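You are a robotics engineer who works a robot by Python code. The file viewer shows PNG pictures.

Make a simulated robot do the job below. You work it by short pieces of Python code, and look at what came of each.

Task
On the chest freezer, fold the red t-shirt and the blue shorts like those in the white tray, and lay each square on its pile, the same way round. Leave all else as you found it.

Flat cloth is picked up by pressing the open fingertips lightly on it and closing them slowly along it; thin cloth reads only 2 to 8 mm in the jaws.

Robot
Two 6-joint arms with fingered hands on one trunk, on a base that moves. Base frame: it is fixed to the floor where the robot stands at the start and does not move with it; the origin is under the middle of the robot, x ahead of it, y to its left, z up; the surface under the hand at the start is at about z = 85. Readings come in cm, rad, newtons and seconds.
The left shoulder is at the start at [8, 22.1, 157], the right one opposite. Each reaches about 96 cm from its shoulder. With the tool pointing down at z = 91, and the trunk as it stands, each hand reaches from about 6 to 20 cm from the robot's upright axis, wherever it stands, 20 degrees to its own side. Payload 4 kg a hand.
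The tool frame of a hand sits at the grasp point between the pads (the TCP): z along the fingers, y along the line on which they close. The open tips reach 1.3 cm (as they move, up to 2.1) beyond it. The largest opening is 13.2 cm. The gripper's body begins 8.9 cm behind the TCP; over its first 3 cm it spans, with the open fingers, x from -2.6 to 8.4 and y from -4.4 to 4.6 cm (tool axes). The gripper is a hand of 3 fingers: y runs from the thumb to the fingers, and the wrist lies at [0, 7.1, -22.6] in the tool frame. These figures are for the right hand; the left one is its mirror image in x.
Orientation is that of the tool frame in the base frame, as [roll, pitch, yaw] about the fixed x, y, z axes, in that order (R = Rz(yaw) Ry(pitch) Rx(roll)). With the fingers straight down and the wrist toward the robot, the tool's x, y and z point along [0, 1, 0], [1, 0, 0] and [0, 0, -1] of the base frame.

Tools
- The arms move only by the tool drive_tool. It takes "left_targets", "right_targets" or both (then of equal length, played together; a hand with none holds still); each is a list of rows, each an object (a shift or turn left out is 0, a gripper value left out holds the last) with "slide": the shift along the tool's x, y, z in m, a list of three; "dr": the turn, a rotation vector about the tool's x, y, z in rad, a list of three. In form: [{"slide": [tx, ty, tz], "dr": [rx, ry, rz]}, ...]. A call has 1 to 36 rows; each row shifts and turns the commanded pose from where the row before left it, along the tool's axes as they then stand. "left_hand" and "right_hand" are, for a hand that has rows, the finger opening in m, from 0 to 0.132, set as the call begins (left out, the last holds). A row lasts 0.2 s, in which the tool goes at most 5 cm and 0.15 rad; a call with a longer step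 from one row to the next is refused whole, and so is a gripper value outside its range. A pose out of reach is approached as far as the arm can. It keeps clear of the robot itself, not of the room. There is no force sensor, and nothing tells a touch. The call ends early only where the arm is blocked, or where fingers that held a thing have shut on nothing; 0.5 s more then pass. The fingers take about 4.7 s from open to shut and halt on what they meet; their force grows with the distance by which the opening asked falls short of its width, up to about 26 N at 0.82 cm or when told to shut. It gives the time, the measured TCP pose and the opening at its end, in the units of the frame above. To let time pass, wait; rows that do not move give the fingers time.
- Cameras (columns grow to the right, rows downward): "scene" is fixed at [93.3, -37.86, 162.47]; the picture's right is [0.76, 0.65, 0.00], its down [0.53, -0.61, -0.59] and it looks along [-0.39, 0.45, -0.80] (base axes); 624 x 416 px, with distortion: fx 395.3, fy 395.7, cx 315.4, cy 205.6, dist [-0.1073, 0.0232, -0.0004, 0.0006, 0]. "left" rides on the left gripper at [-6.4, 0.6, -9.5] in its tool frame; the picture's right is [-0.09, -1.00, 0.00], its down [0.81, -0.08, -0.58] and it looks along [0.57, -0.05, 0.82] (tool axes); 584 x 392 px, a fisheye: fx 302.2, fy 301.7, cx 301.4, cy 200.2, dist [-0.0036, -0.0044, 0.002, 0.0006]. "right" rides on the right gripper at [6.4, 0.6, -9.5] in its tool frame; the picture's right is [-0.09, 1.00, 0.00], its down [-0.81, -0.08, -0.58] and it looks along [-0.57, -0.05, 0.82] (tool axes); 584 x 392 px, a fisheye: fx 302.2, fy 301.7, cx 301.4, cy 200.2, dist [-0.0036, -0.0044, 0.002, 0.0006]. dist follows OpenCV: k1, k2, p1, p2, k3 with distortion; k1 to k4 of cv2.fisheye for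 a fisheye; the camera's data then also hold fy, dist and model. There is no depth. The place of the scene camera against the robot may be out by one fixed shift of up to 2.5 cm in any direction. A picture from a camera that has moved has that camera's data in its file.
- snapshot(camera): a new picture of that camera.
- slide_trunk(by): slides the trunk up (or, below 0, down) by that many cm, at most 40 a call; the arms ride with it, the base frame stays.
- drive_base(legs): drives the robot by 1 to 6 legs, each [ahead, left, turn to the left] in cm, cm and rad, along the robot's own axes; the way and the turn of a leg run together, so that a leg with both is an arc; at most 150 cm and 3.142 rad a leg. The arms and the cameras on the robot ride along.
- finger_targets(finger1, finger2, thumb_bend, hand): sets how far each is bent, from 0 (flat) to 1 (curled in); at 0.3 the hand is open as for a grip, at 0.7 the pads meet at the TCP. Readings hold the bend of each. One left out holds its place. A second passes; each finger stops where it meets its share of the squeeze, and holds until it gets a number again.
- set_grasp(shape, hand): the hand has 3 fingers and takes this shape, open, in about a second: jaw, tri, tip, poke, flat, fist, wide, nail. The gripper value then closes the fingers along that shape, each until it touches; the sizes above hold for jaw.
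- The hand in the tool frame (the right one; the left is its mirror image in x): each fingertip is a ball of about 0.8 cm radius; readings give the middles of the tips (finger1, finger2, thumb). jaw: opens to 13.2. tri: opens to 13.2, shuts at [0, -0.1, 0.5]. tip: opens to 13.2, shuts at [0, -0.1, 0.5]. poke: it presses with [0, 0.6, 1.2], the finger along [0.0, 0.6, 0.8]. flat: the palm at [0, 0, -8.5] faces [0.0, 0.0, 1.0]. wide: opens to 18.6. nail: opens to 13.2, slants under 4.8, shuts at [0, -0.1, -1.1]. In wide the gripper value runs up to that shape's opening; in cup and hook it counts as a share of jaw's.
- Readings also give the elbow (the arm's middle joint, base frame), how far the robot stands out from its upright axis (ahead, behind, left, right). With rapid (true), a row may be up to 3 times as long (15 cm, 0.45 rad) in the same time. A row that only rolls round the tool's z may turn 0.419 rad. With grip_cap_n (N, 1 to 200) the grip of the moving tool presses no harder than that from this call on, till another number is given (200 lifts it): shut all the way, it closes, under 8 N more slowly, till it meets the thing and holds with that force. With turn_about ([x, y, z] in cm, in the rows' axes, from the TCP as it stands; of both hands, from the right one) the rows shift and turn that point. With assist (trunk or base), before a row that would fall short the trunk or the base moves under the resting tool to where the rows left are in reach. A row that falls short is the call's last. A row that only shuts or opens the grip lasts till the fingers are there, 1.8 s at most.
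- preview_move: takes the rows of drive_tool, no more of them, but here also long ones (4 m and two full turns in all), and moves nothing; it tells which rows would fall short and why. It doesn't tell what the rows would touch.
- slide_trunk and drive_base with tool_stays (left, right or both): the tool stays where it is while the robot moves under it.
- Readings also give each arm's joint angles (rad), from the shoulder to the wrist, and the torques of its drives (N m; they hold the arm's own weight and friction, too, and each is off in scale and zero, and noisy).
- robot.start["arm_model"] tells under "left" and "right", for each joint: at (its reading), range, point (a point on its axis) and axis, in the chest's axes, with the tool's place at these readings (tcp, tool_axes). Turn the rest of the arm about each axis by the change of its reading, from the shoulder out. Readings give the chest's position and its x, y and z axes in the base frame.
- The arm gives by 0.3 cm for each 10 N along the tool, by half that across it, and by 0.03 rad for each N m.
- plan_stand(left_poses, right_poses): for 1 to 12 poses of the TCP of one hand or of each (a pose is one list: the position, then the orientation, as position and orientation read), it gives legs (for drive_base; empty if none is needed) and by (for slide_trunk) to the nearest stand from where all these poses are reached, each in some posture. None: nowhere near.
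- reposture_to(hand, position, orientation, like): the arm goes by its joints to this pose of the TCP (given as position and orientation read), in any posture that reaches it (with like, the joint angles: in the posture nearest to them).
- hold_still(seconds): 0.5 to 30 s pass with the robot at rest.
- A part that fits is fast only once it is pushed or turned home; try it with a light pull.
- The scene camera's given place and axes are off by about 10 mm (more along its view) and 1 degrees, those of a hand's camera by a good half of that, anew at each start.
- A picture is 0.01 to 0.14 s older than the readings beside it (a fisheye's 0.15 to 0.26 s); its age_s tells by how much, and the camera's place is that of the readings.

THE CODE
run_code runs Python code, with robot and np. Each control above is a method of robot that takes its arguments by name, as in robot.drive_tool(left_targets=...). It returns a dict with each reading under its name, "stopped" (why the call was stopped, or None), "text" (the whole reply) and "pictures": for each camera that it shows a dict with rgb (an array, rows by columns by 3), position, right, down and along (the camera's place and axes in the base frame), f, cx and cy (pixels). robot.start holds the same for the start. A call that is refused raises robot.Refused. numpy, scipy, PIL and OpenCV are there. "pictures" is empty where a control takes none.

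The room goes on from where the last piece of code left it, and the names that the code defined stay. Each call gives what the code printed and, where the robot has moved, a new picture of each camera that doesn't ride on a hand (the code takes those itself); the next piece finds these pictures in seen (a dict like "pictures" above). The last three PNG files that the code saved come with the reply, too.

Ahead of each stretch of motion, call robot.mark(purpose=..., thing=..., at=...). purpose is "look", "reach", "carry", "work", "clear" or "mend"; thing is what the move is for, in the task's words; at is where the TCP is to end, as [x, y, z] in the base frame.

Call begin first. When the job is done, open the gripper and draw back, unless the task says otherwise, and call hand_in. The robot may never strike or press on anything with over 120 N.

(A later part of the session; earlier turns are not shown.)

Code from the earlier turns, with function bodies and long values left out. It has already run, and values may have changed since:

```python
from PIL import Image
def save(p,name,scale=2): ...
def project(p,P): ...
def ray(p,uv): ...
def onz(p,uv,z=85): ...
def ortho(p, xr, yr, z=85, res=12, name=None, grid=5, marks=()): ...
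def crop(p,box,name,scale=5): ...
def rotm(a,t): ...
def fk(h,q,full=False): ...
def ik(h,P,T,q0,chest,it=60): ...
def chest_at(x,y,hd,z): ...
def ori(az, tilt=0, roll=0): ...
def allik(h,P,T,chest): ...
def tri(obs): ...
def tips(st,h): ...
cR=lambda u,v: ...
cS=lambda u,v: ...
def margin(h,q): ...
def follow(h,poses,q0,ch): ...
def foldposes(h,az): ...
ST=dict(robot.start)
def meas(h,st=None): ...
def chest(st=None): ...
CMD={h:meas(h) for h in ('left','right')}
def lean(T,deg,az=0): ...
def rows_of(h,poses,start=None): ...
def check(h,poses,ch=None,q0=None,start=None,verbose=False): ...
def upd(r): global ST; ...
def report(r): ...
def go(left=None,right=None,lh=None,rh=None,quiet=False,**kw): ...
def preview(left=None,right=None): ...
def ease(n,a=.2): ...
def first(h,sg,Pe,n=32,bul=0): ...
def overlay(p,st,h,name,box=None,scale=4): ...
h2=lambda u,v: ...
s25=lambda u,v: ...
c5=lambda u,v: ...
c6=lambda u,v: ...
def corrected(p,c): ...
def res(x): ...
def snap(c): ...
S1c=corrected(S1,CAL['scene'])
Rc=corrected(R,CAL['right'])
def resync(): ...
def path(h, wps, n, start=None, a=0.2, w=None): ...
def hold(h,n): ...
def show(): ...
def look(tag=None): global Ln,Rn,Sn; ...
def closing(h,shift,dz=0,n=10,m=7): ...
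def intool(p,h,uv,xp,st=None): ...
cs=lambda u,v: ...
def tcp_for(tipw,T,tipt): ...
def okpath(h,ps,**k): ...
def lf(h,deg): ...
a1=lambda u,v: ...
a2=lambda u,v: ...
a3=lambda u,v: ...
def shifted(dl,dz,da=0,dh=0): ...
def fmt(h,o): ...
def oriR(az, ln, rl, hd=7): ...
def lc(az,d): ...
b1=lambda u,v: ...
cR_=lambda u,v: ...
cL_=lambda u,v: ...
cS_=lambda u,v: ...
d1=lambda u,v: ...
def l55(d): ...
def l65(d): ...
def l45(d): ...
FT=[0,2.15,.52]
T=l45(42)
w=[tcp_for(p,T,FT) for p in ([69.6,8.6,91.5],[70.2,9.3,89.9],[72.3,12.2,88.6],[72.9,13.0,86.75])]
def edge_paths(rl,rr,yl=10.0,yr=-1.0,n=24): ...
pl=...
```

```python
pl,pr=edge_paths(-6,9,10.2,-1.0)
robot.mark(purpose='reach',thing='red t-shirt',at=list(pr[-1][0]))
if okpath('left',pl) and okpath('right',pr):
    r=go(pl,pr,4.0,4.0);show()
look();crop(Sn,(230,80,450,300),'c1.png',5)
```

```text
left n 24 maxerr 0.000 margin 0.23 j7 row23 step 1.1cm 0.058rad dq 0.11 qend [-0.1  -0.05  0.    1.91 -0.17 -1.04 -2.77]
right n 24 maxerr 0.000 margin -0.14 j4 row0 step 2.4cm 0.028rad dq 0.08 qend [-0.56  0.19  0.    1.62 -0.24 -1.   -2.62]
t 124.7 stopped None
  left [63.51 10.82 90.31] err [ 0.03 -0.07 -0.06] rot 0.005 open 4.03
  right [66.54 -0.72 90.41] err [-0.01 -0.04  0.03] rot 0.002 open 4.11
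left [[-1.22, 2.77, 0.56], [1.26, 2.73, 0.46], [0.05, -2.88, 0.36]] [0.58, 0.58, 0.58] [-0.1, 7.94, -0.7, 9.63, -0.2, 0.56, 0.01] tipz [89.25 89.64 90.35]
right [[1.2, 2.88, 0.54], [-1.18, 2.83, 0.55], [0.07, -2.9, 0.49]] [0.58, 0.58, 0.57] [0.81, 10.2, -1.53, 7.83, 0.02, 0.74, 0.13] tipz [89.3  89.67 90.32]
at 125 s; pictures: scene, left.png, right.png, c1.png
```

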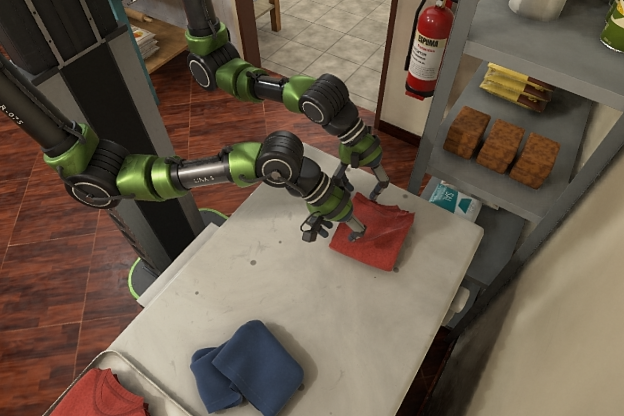

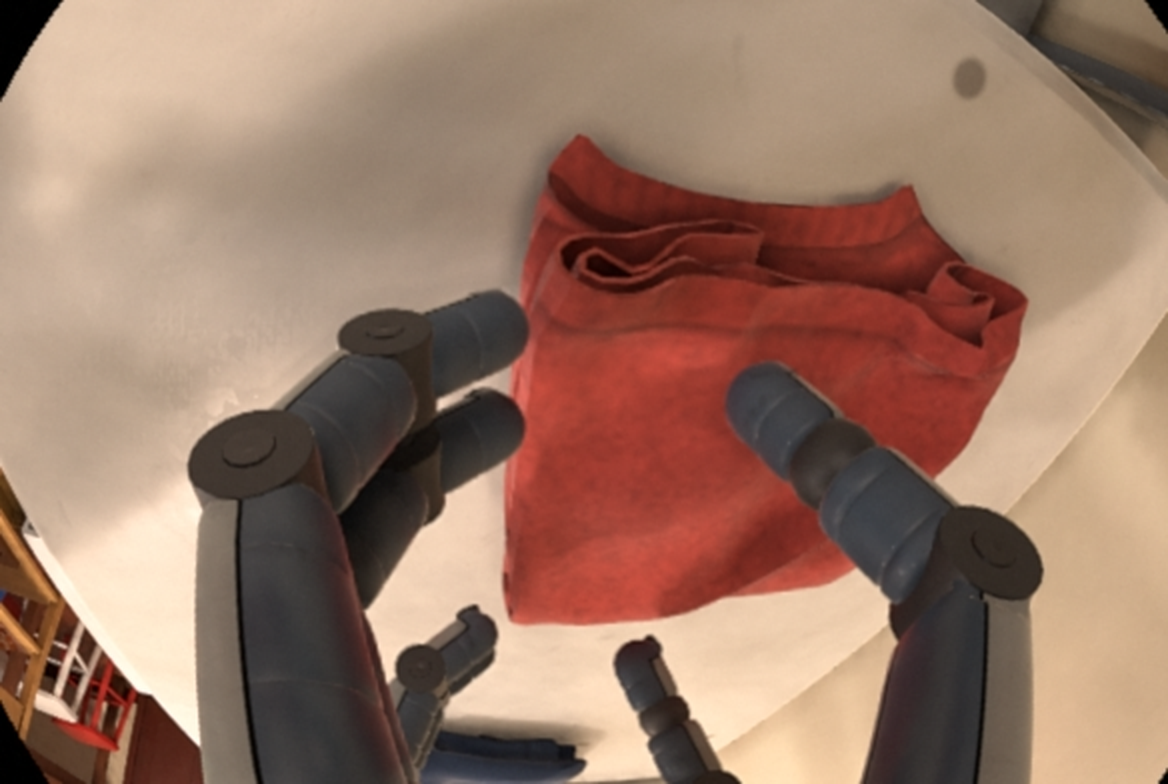

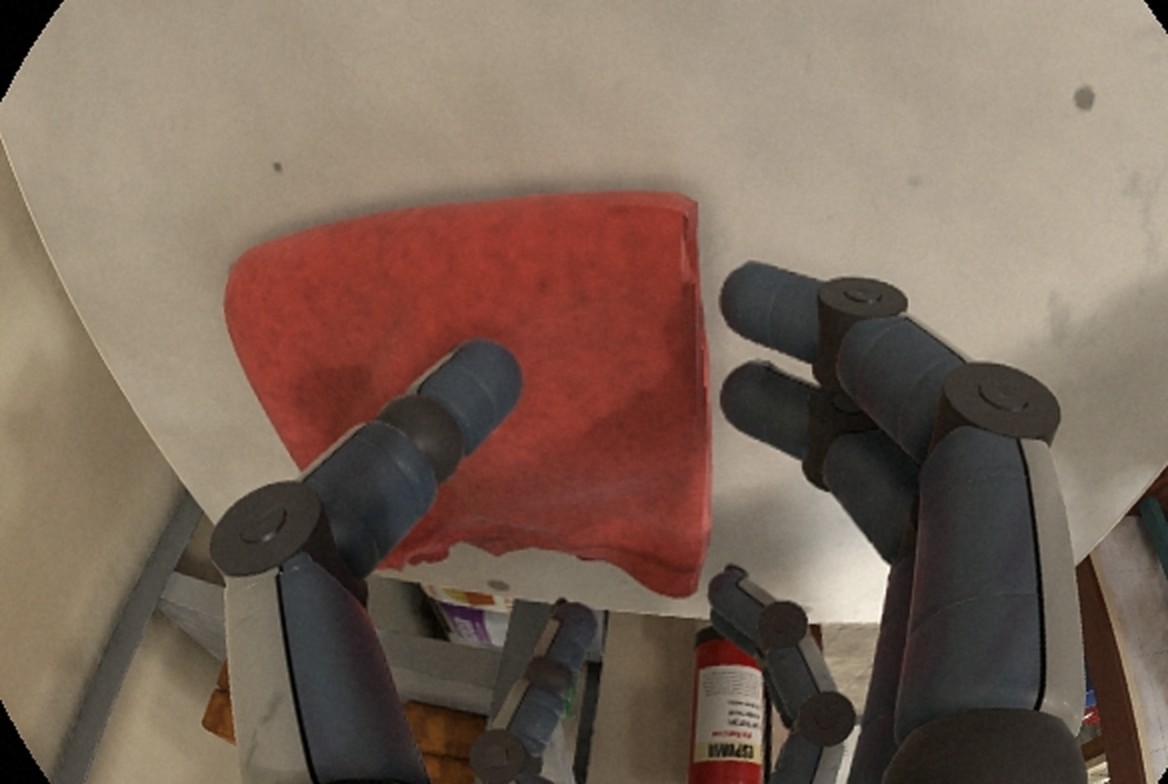

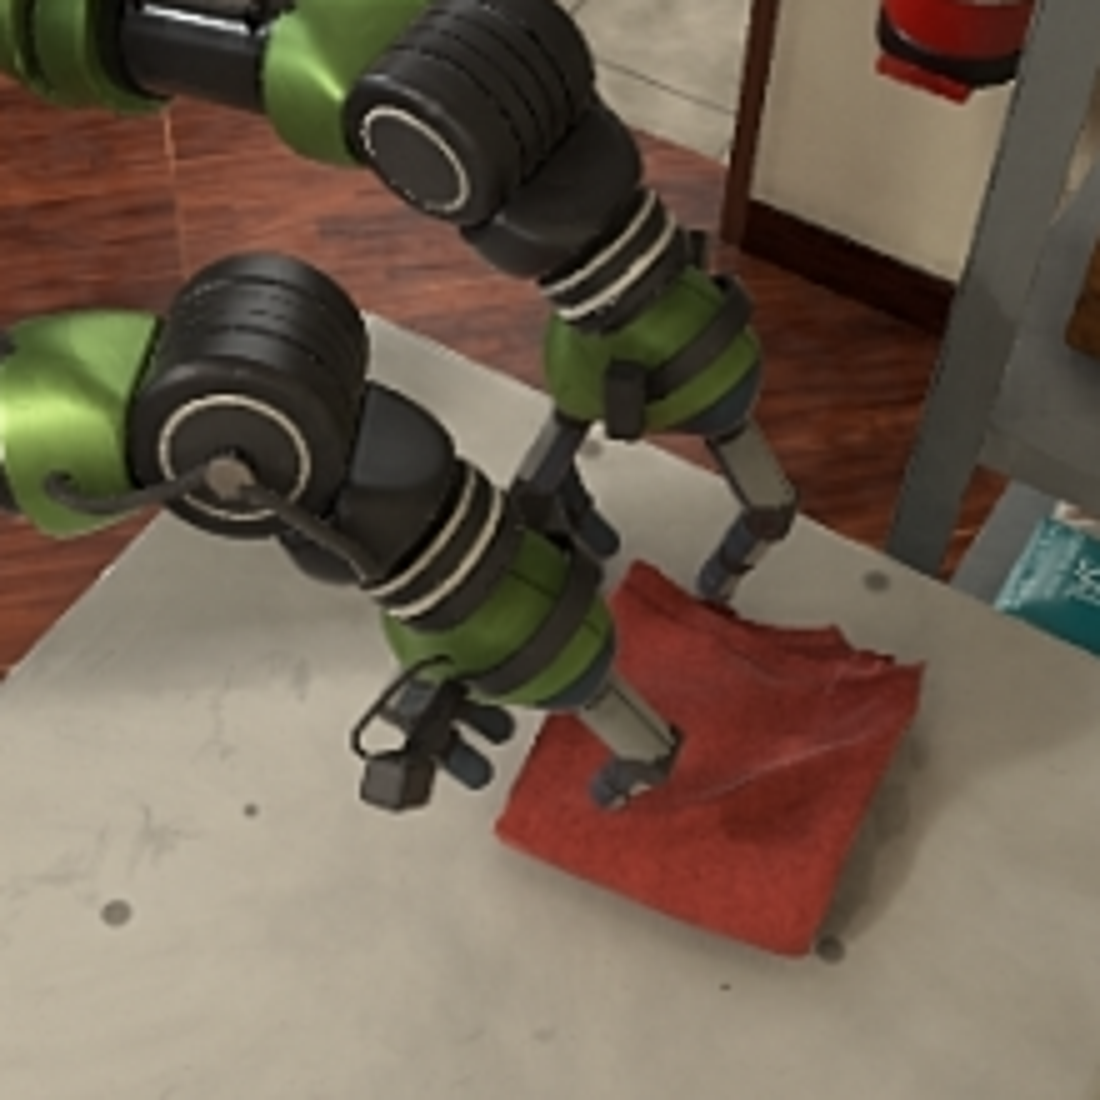

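```python
EL=onz(Ln,[h2(548,178),h2(527,262),h2(512,380),h2(503,560)],85.7);ER=onz(Rn,[h2(697,205),h2(705,330),h2(711,480)],85.9);print(EL,ER)
print(tips(ST,'left'),tips(ST,'right'))
E=np.r_[EL[:3],ER[:2]];k=np.polyfit(E[:,1],E[:,0],1);print(k)
for h in ('left','right'):
    t=tips(ST,h); print(h,'s of tips',(t[:,0]-np.polyval(k,t[:,1]))*np.cos(np.arctan(k[0])))
```

```text
[[61.29 12.93 85.7 ]
 [61.67 10.72 85.7 ]
 [62.61  7.1  85.7 ]
 [65.24 -1.51 85.7 ]] [[65.51 -2.54 85.9 ]
 [64.39  1.14 85.9 ]
 [62.43  7.52 85.9 ]]
[[60.63 10.99 89.25]
 [61.45  8.68 89.64]
 [66.27 11.73 90.35]] [[64.16 -2.48 89.3 ]
 [63.56 -0.21 89.67]
 [69.38  0.04 90.32]]
[-0.28 64.72]
left s of tips [-1.01 -0.83  4.63]
right s of tips [-1.21 -1.18  4.5 ]
at 125 s; pictures: none, as the robot has not moved
```

```python
Pl,Tl=CMD['left'];Pr,Tr=CMD['right']
gl=Pl+[-.05,-.2,85.75-89.31];gr=Pr+[.15,.25,85.75-89.27]
robot.mark(purpose='reach',thing='red t-shirt',at=list(gr))
r=go(path('left',[(gl,Tl)],8),path('right',[(gr,Tr)],8));show()
La=snap('left');Ra=snap('right')
im=Image.fromarray(np.hstack([La['rgb'],Ra['rgb']]));im.resize((1752,588),Image.LANCZOS).save('c1.png')
def closing2(h,shift,dz=0,n=12,m=7):
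    P,T=CMD[h];y=T[:,1].copy();y[2]=0;y/=np.linalg.norm(y)
    return [(P+y*shift*min(1,(i+1)/m)+np.array([0,0,dz*min(1,(i+1)/m)]),T) for i in range(n)]
```

```text
t 126.9 stopped None
  left [63.44 10.58 86.89] err [ 0.01 -0.11  0.08] rot 0.003 open 4.08
  right [66.72 -0.58 87.02] err [ 0.02 -0.15  0.16] rot 0.003 open 3.9
left [[-1.22, 2.77, 0.56], [1.26, 2.73, 0.46], [0.05, -2.88, 0.36]] [0.58, 0.58, 0.58] [-0.03, 6.75, -0.54, 7.99, -0.09, 0.36, -0.02] tipz [85.83 86.22 86.92]
right [[1.2, 2.88, 0.54], [-1.18, 2.83, 0.55], [0.05, -2.84, 0.46]] [0.58, 0.58, 0.59] [0.98, 8.83, -1.63, 6.32, -0.06, 0.29, 0.22] tipz [85.9  86.27 86.96]
at 127 s; pictures: scene, c1.png
```

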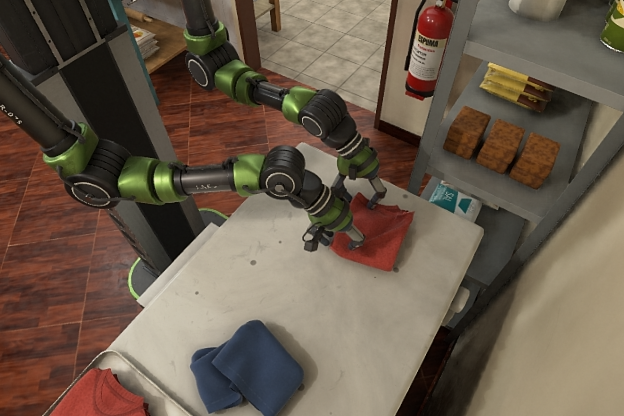

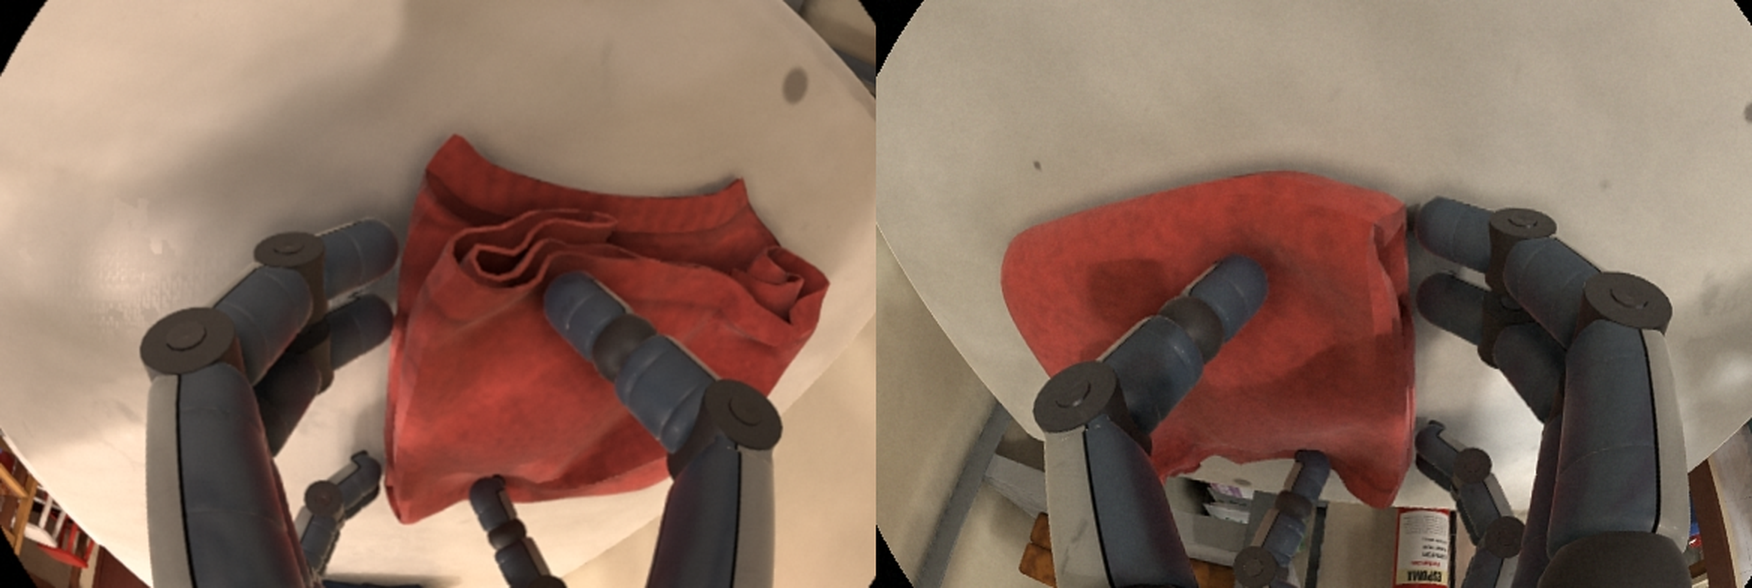

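```python
def close_thumbfixed(h,az,rl,hd,l0,l1,y0=-2.86,y1=-1.25,m=6,n=12,dz=-.05):
    P,T=CMD[h];th=P+T@np.array([0,y0,.42]);out=[]
    for i in range(n):
        s=min(1,(i+1)/m);Ti=oriR(az,l0+(l1-l0)*s,rl,hd)
        out.append((tcp_for(th+[0,0,dz*s],Ti,[0,y0+(y1-y0)*s,.42]),Ti))
    return out
pl=close_thumbfixed('left',-161,-6,16,8,16);pr=close_thumbfixed('right',196,9,16,8,16)
robot.mark(purpose='reach',thing='red t-shirt',at=list(pr[-1][0]))
if okpath('left',pl) and okpath('right',pr):
    r=go(pl,pr,0,0,grip_cap_n=10);show()
look()
```

```text
left n 12 maxerr 0.000 margin 0.27 j7 row0 step 0.3cm 0.023rad dq 0.03 qend [-0.12 -0.09  0.    1.81 -0.28 -0.77 -2.66]
right n 12 maxerr 0.000 margin 0.43 j7 row0 step 0.3cm 0.023rad dq 0.03 qend [-0.57  0.16  0.    1.51 -0.39 -0.75 -2.48]
t 130.0 stopped None
  left [64.98 11.02 86.8 ] err [ 0.07 -0.19  0.01] rot 0.005 open 0.0
  right [68.21 -0.12 86.95] err [-0.01 -0.12  0.1 ] rot 0.006 open 0.13
left [[-1.2, 0.74, 0.55], [1.2, 0.68, 0.67], [0.03, -1.26, 0.47]] [0.7, 0.7, 0.69] [0.75, 5.76, -0.58, 9.01, -0.35, 0.2, -0.24] tipz [85.93 86.12 86.7 ]
right [[1.24, 0.72, 0.63], [-1.22, 0.46, 0.58], [-0.08, -1.65, 0.5]] [0.7, 0.71, 0.67] [0.62, 8.53, -1.35, 7.18, -0.25, 0.35, -0.03] tipz [85.96 86.47 86.94]
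at 131 s; pictures: scene, left.png, right.png
```

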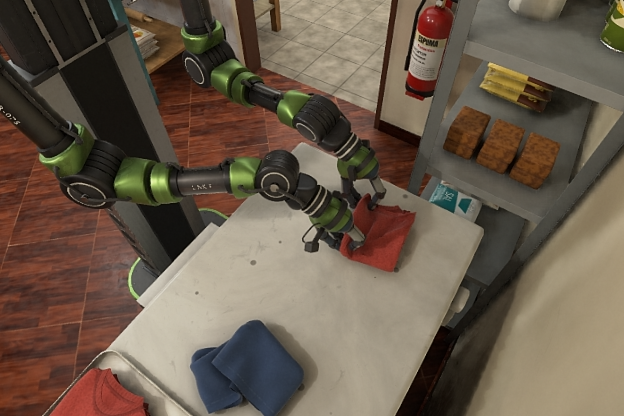

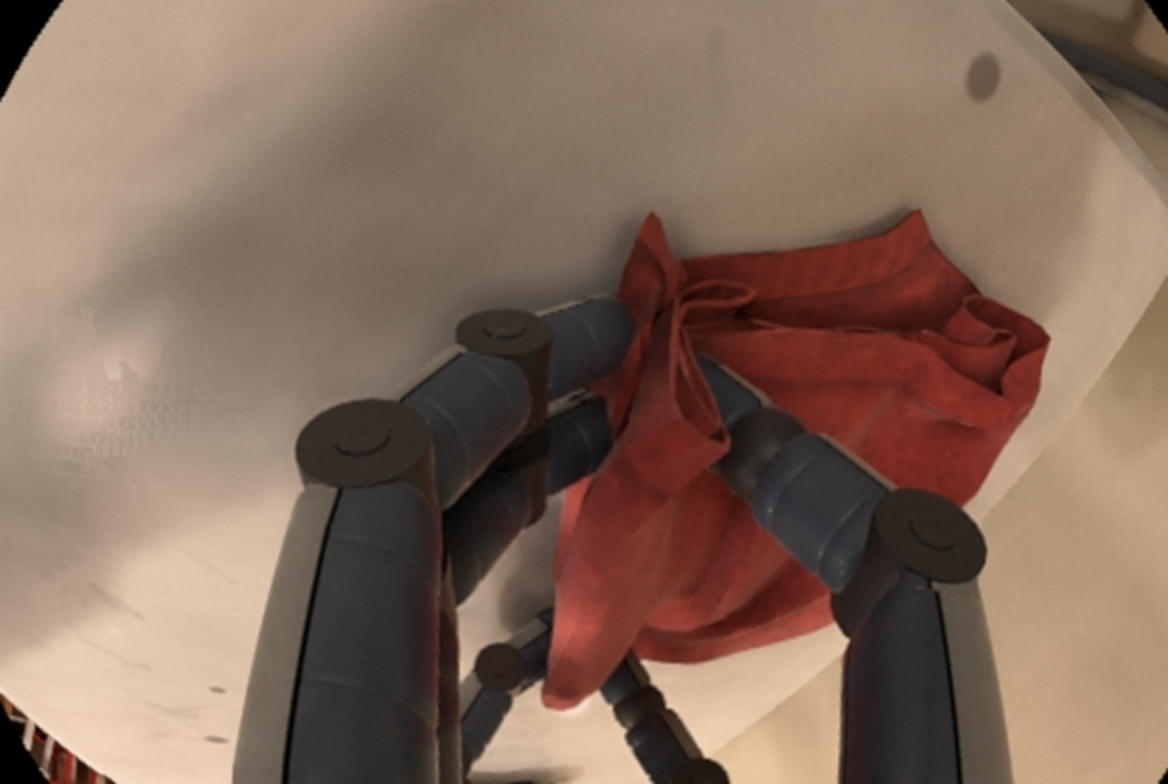

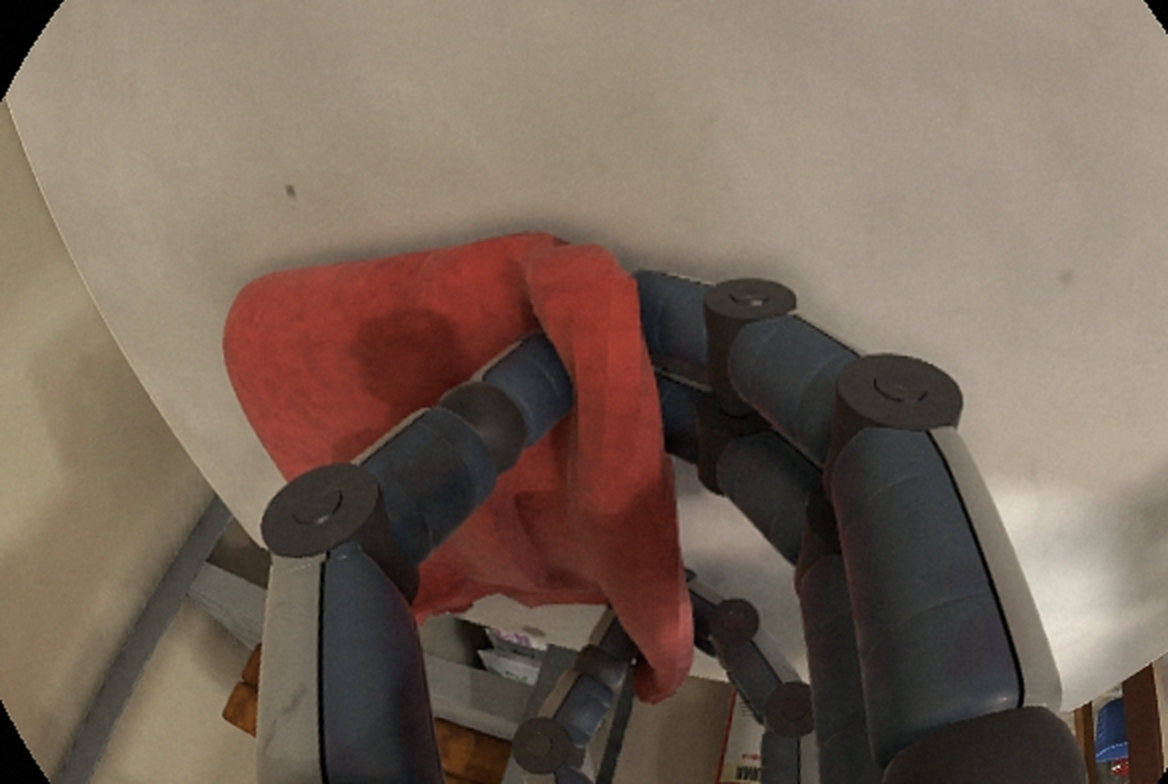

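```python
def uv(hd): a=np.radians(hd); return np.array([np.cos(a),np.sin(a),0]),np.array([-np.sin(a),np.cos(a),0])
Pl,Pr=CMD['left'][0],CMD['right'][0]
SEP=np.linalg.norm((Pl-Pr)[:2]);H0=np.degrees(np.arctan2(*(Pl-Pr)[[1,0]]))-90;M0=(Pl+Pr)/2;print(SEP,H0,M0)
def pair(M,hd,ln,rl=-6,rr=9,dazl=2.5,dazr=-.5,sep=None):
    u,v=uv(hd);s=(sep or SEP)/2;M=np.asarray(M,float)
    return (M+v*s,oriR(hd+180+dazl,ln,rl,hd)),(M-v*s,oriR(hd+180+dazr,ln,rr,hd))
def pairpath(wps,n,w=None,a=.2,start=(None,None)):
    if w is None:
        Ms=[(CMD['left'][0]+CMD['right'][0])/2 if start[0] is None else (start[0][0]+start[1][0])/2]+[(x[0][0]+x[1][0])/2 for x in wps]
        w=[max(np.linalg.norm(Ms[i+1]-Ms[i]),.5) for i in range(len(wps))]
    return path('left',[x[0] for x in wps],n,w=w,a=a,start=start[0]),path('right',[x[1] for x in wps],n,w=w,a=a,start=start[1])
u0,v0=uv(H0)
lift=[pair(M0+u0*1.5+[0,0,6],H0,12),pair(M0+u0*3+[0,0,12.5],H0,5),pair([65,-1,104],13,0),pair([53,-15.5,104],7.6,0)]
pl,pr=pairpath(lift,28)
ol=check('left',pl);orr=check('right',pr)
ch=shifted(-43,0)
u,v=uv(7.8);C=np.array([60,-57.7,0])-v*.55
ps=[pair(C+u*a+[0,0,z],7.8,l) for a,z,l in ((-5,104,0),(-5.5,100,-8),(-1,97,-22),(2.5,94,-33),(3.5,92,-40))]
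print(fmt('left',follow('left',[p[0] for p in ps],ol[-1][0],ch)));print(fmt('right',follow('right',[p[1] for p in ps],orr[-1][0],ch)))
ch=shifted(-43,6)
print(fmt('left',follow('left',[p[0] for p in ps],ol[-1][0],ch)));print(fmt('right',follow('right',[p[1] for p in ps],orr[-1][0],ch)))
```

```text
11.68269118908502 16.43294841162532 [66.57  5.6  86.82]
left n 28 maxerr 0.000 margin 0.03 j4 row27 step 2.2cm 0.034rad dq 0.09 qend [-0.69  0.04  0.    2.29 -0.38 -1.72 -2.54]
right n 28 maxerr 0.000 margin -0.15 j4 row27 step 2.3cm 0.034rad dq 0.08 qend [-0.24 -0.14  0.    2.47 -0.04 -1.63 -2.86]
-0.04/j4 0.06/j4 0.21/j6 0.22/j6 0.23/j6
-0.24/j4 -0.12/j4 0.09/j7 0.05/j7 0.03/j7
0.06/j4 0.18/j4 0.38/j6 0.37/j7 0.33/j7
-0.12/j4 0.01/j4 0.07/j7 0.03/j7 0.01/j7
at 131 s; pictures: none, as the robot has not moved
```

```python
lift=[pair(M0+u0*1.5+[0,0,6],H0,12),pair(M0+u0*2+[0,0,12],H0,5),pair([64,0,100.5],13,2,dazr=-2),pair([55,-11.5,100.5],7.6,0,dazr=-5)]
pl,pr=pairpath(lift,26)
ol=check('left',pl);orr=check('right',pr)
ch=shifted(-47,5,-6)
ps=[pair(C+u*a+[0,0,z],7.8,l,dazr=-5) for a,z,l in ((-5,105,0),(-5.5,100,-8),(-1,97,-22),(2.5,94,-33),(3.5,92,-42))]
print(fmt('left',follow('left',[p[0] for p in ps],ol[-1][0],ch)));print(fmt('right',follow('right',[p[1] for p in ps],orr[-1][0],ch)))
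robot.mark(purpose='carry',thing='red t-shirt',at=[64.5,-63.5,92])
if okpath('left',pl) and okpath('right',pr):
    r=go(pl,pr);show()
look();crop(Sn,(170,120,390,340),'c1.png',5)
```

```text
left n 26 maxerr 0.000 margin 0.08 j4 row25 step 2.0cm 0.034rad dq 0.09 qend [-0.55 -0.02  0.    2.24 -0.3  -1.57 -2.6 ]
right n 26 maxerr 0.000 margin 0.00 j4 row25 step 2.2cm 0.034rad dq 0.08 qend [-0.36 -0.1   0.    2.31 -0.16 -1.54 -2.69]
0.08/j4 0.23/j4 0.31/j7 0.25/j7 0.21/j7
0.01/j4 0.16/j4 0.21/j7 0.15/j7 0.12/j7
left n 26 maxerr 0.000 margin 0.08 j4 row25 step 2.0cm 0.034rad dq 0.09 qend [-0.55 -0.02  0.    2.24 -0.3  -1.57 -2.6 ]
right n 26 maxerr 0.000 margin 0.00 j4 row25 step 2.2cm 0.034rad dq 0.08 qend [-0.36 -0.1   0.    2.31 -0.16 -1.54 -2.69]
t 137.2 stopped None
  left [ 54.3   -5.89 100.42] err [ 0.07 -0.18 -0.08] rot 0.006 open 0.0
  right [ 55.8  -17.48 100.44] err [ 0.03 -0.19 -0.06] rot 0.005 open 0.08
left [[-1.2, 0.78, 0.82], [1.2, 0.68, 0.67], [0.03, -1.26, 0.47]] [0.7, 0.7, 0.69] [0.28, 7.04, -0.51, 8.5, -0.41, 0.33, -0.1] tipz [99.48 99.88 99.96]
right [[1.24, 0.72, 0.63], [-1.14, 0.49, 0.87], [0.01, -1.5, 0.37]] [0.7, 0.7, 0.67] [1.51, 4.07, -1.03, 7.29, -0.17, 0.33, 0.06] tipz [ 99.64  99.76 100.05]
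at 137 s; pictures: scene, left.png, right.png, c1.png
```

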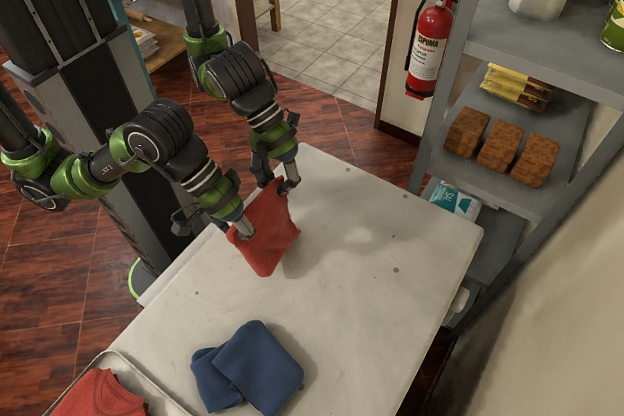

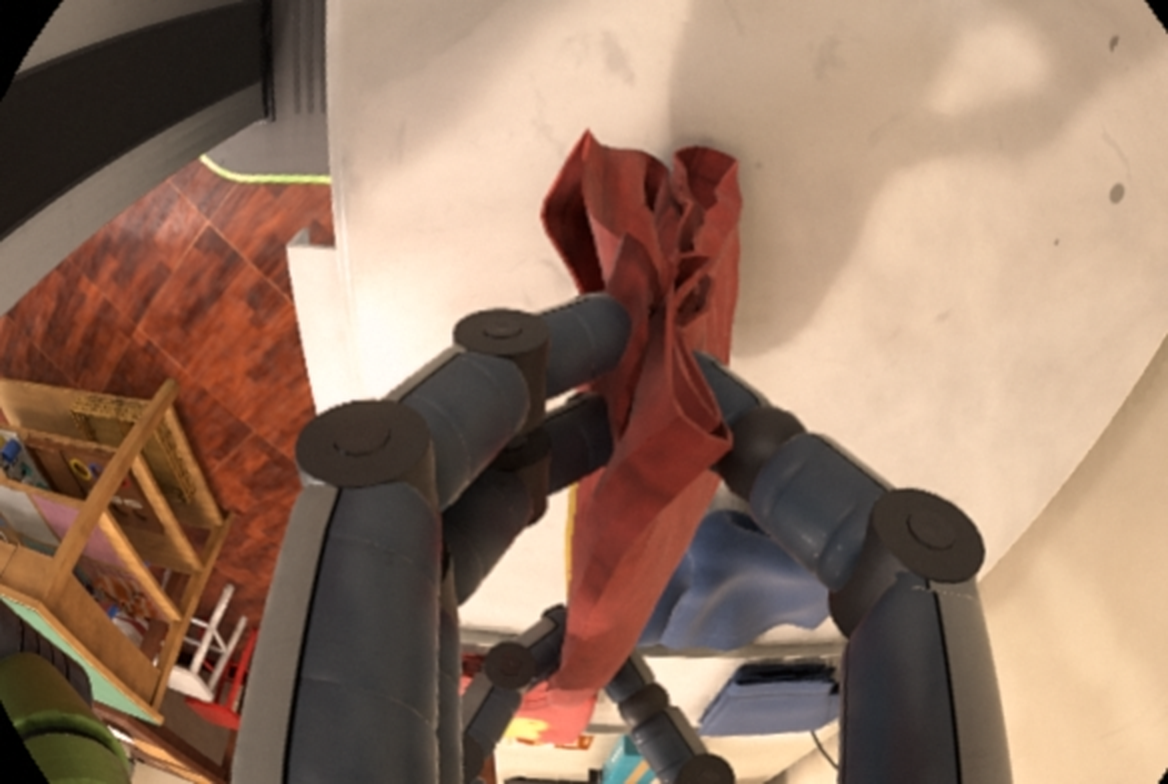

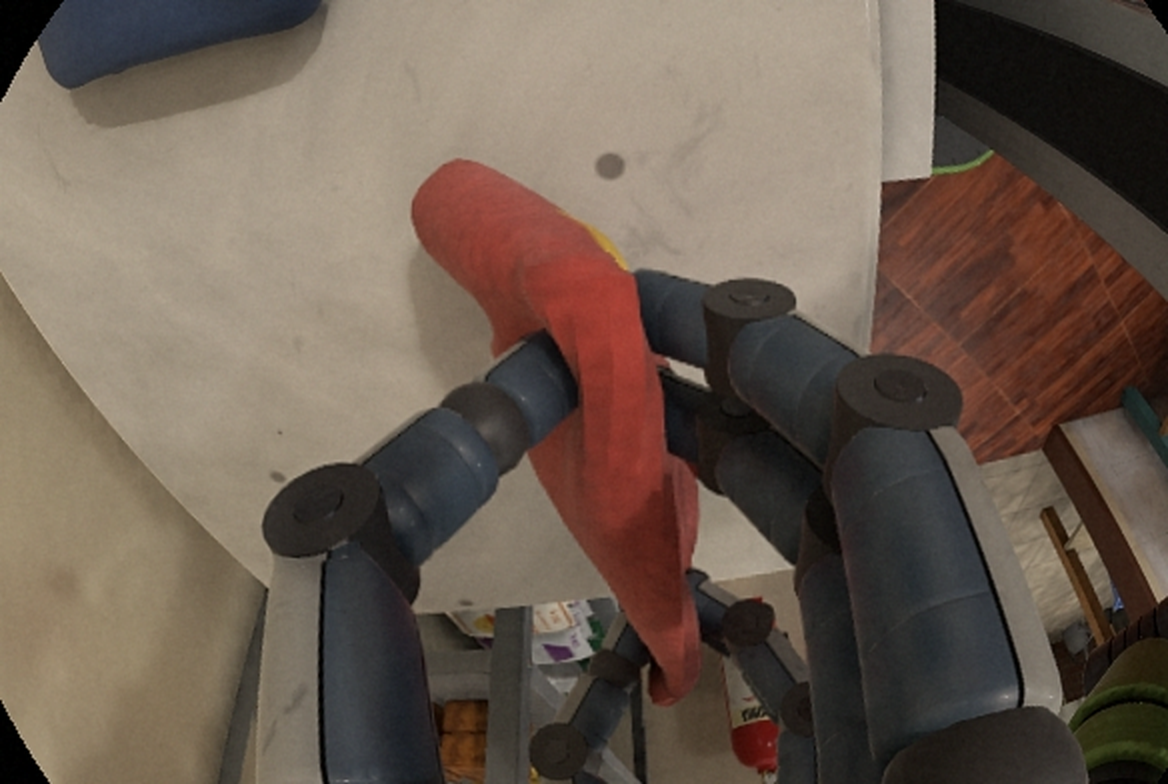

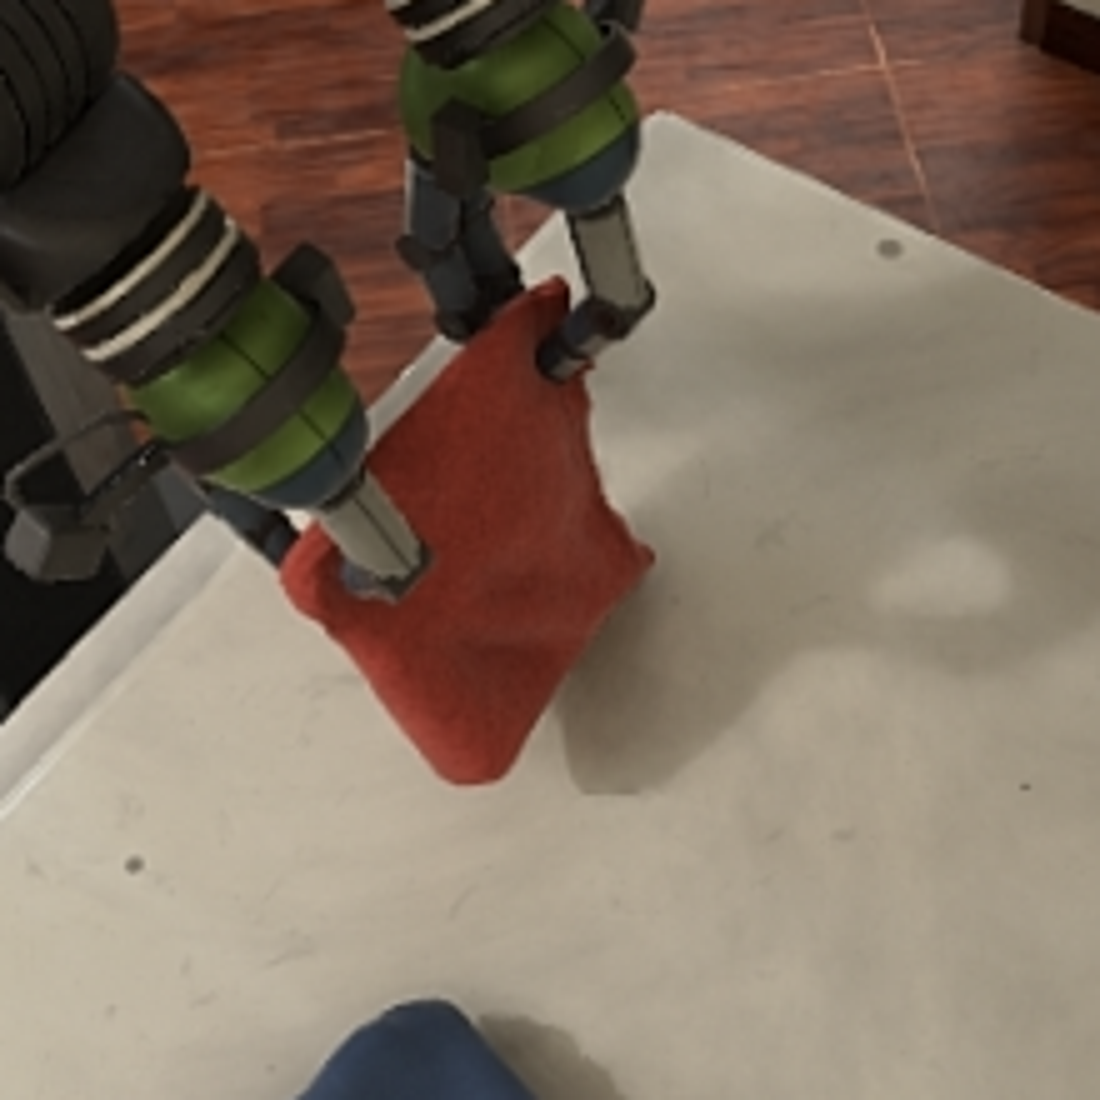

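```python
e1=lambda u,v:np.array([170+(u+.5)/5-.5,120+(v+.5)/5-.5])
print('closed bottom',tri([(Sn,e1(470,780)),(Rn,h2(432,178))]),'open bottom',tri([(Sn,e1(652,557)),(Ln,h2(737,160))]))
robot.mark(purpose='carry',thing='red t-shirt',at=[56,-64.7,105.5])
r=robot.slide_trunk(by=5);upd(r)
r=robot.drive_base(legs=[[-6,-47,0]]);upd(r);resync();print(r['stopped'],ST['robot x, y, heading'],CMD['left'][0],CMD['right'][0]);show()
look()
```

```text
closed bottom (array([ 61.77, -18.1 ,  90.17]), [0.4, 1.0]) open bottom (array([58.59, -4.15, 86.73]), [0.3, 0.7])
None [12.58, -60.02, 0.13] [ 54.27 -51.66 105.39] [ 55.75 -63.24 105.47]
left [[-1.2, 0.78, 0.82], [1.2, 0.68, 0.67], [0.03, -1.26, 0.47]] [0.7, 0.7, 0.69] [0.03, 7.91, -0.59, 8.82, -0.47, 0.28, -0.15] tipz [104.45 104.85 104.93]
right [[1.24, 0.72, 0.63], [-1.14, 0.49, 0.87], [0.01, -1.5, 0.37]] [0.7, 0.7, 0.67] [0.64, 3.83, -1.76, 7.45, -0.26, 0.47, 0.09] tipz [104.67 104.79 105.08]
at 142 s; pictures: scene, left.png, right.png
```

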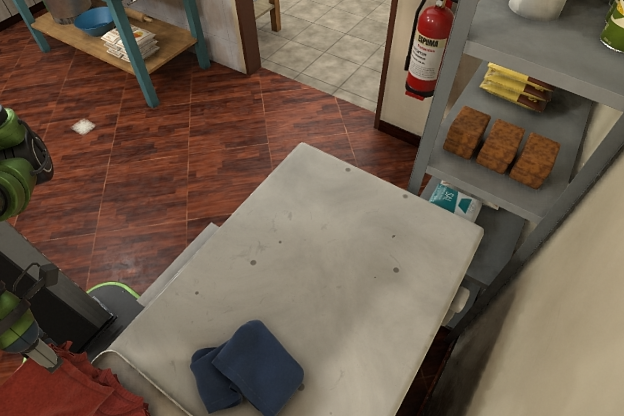

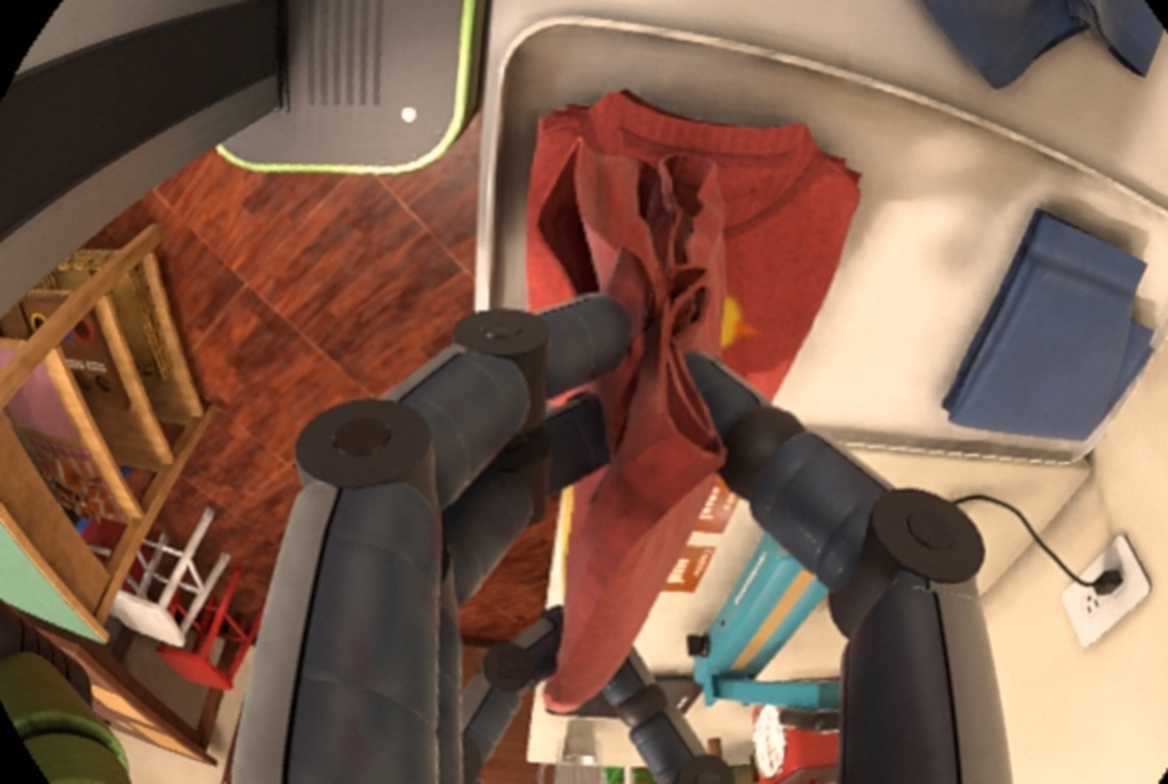

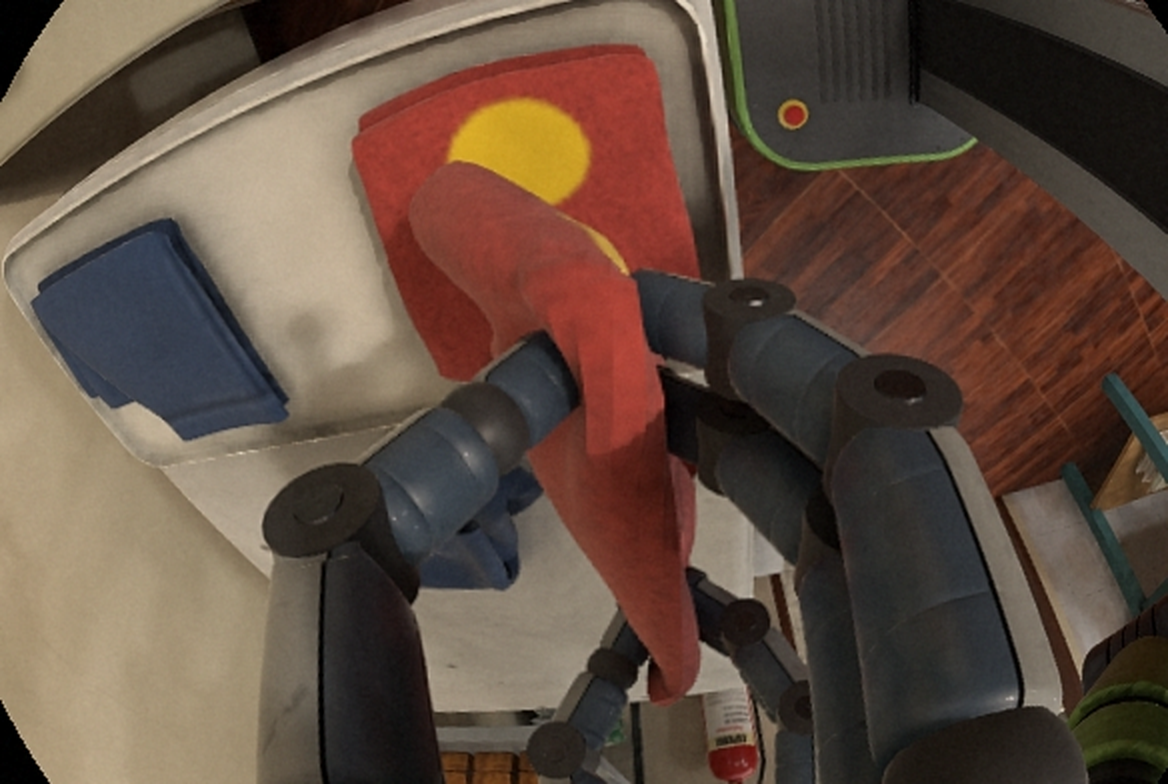

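```python
LP,RP=Ln,Rn
print('collar near',tri([(Ln,h2(626,90)),(Rc,cR(360,407)),(S1c,cS(402,343))]))
print('collar far',tri([(Ln,h2(807,124)),(Rc,cR(888,305)),(S1c,cS(569,487))]))
print('shoulder near',tri([(Ln,h2(539,118)),(Rc,cR(260,503)),(S1c,cS(316,341))]))
print('shoulder far',tri([(Ln,h2(861,177)),(Rc,cR(1122,378)),(Rn,h2(441,376))]))
print('fold near',tri([(Rn,h2(648,55)),(Rc,cR(510,840))]))
print('fold far',tri([(Rn,h2(353,143)),(Rc,cR(1112,762))]))
print('blue waist near',tri([(Ln,h2(1044,212)),(Rn,h2(287,417))]))
print('blue waist far',tri([(Ln,h2(1146,264)),(Rn,h2(187,440))]))
print('blue fold near',tri([(Ln,h2(950,420)),(Rn,h2(150,229))]))
print('blue fold far',tri([(Ln,h2(1085,440)),(Rn,h2(31,303))]))
ortho(Ln,(45,105),(-75,-35),88,20,'o1.png');ortho(Rn,(45,105),(-75,-35),88,20,'o2.png')
im=Image.new('RGB',(1600,900));crop(Ln,(460,85,584,235),'t1.png',6);crop(Rn,(5,95,160,235),'t2.png',5)
im.paste(Image.open('t1.png'),(0,0));im.paste(Image.open('t2.png'),(780,0));im.save('c1.png')
```

```text
collar near (array([ 53.64, -49.18,  88.94]), [4.2, 3.2, 0.5])
collar far (array([ 61.9 , -48.07,  88.36]), [1.9, 0.8, 0.7])
shoulder near (array([ 50.99, -51.47,  88.92]), [2.0, 1.2, 0.6])
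shoulder far (array([ 65.61, -49.76,  88.72]), [3.3, 2.1, 1.5])
fold near (array([ 53.37, -66.52,  88.92]), [3.0, 1.8])
fold far (array([ 66.82, -64.22,  89.18]), [0.9, 0.6])
blue waist near (array([ 77.71, -46.77,  87.74]), [1.4, 1.1])
blue waist far (array([ 87.52, -45.66,  88.45]), [0.4, 0.4])
blue fold near (array([ 81.08, -61.98,  87.74]), [1.9, 2.2])
blue fold far (array([ 95.22, -59.7 ,  88.38]), [0.6, 0.7])
at 142 s; pictures: t1.png, t2.png, c1.png
```

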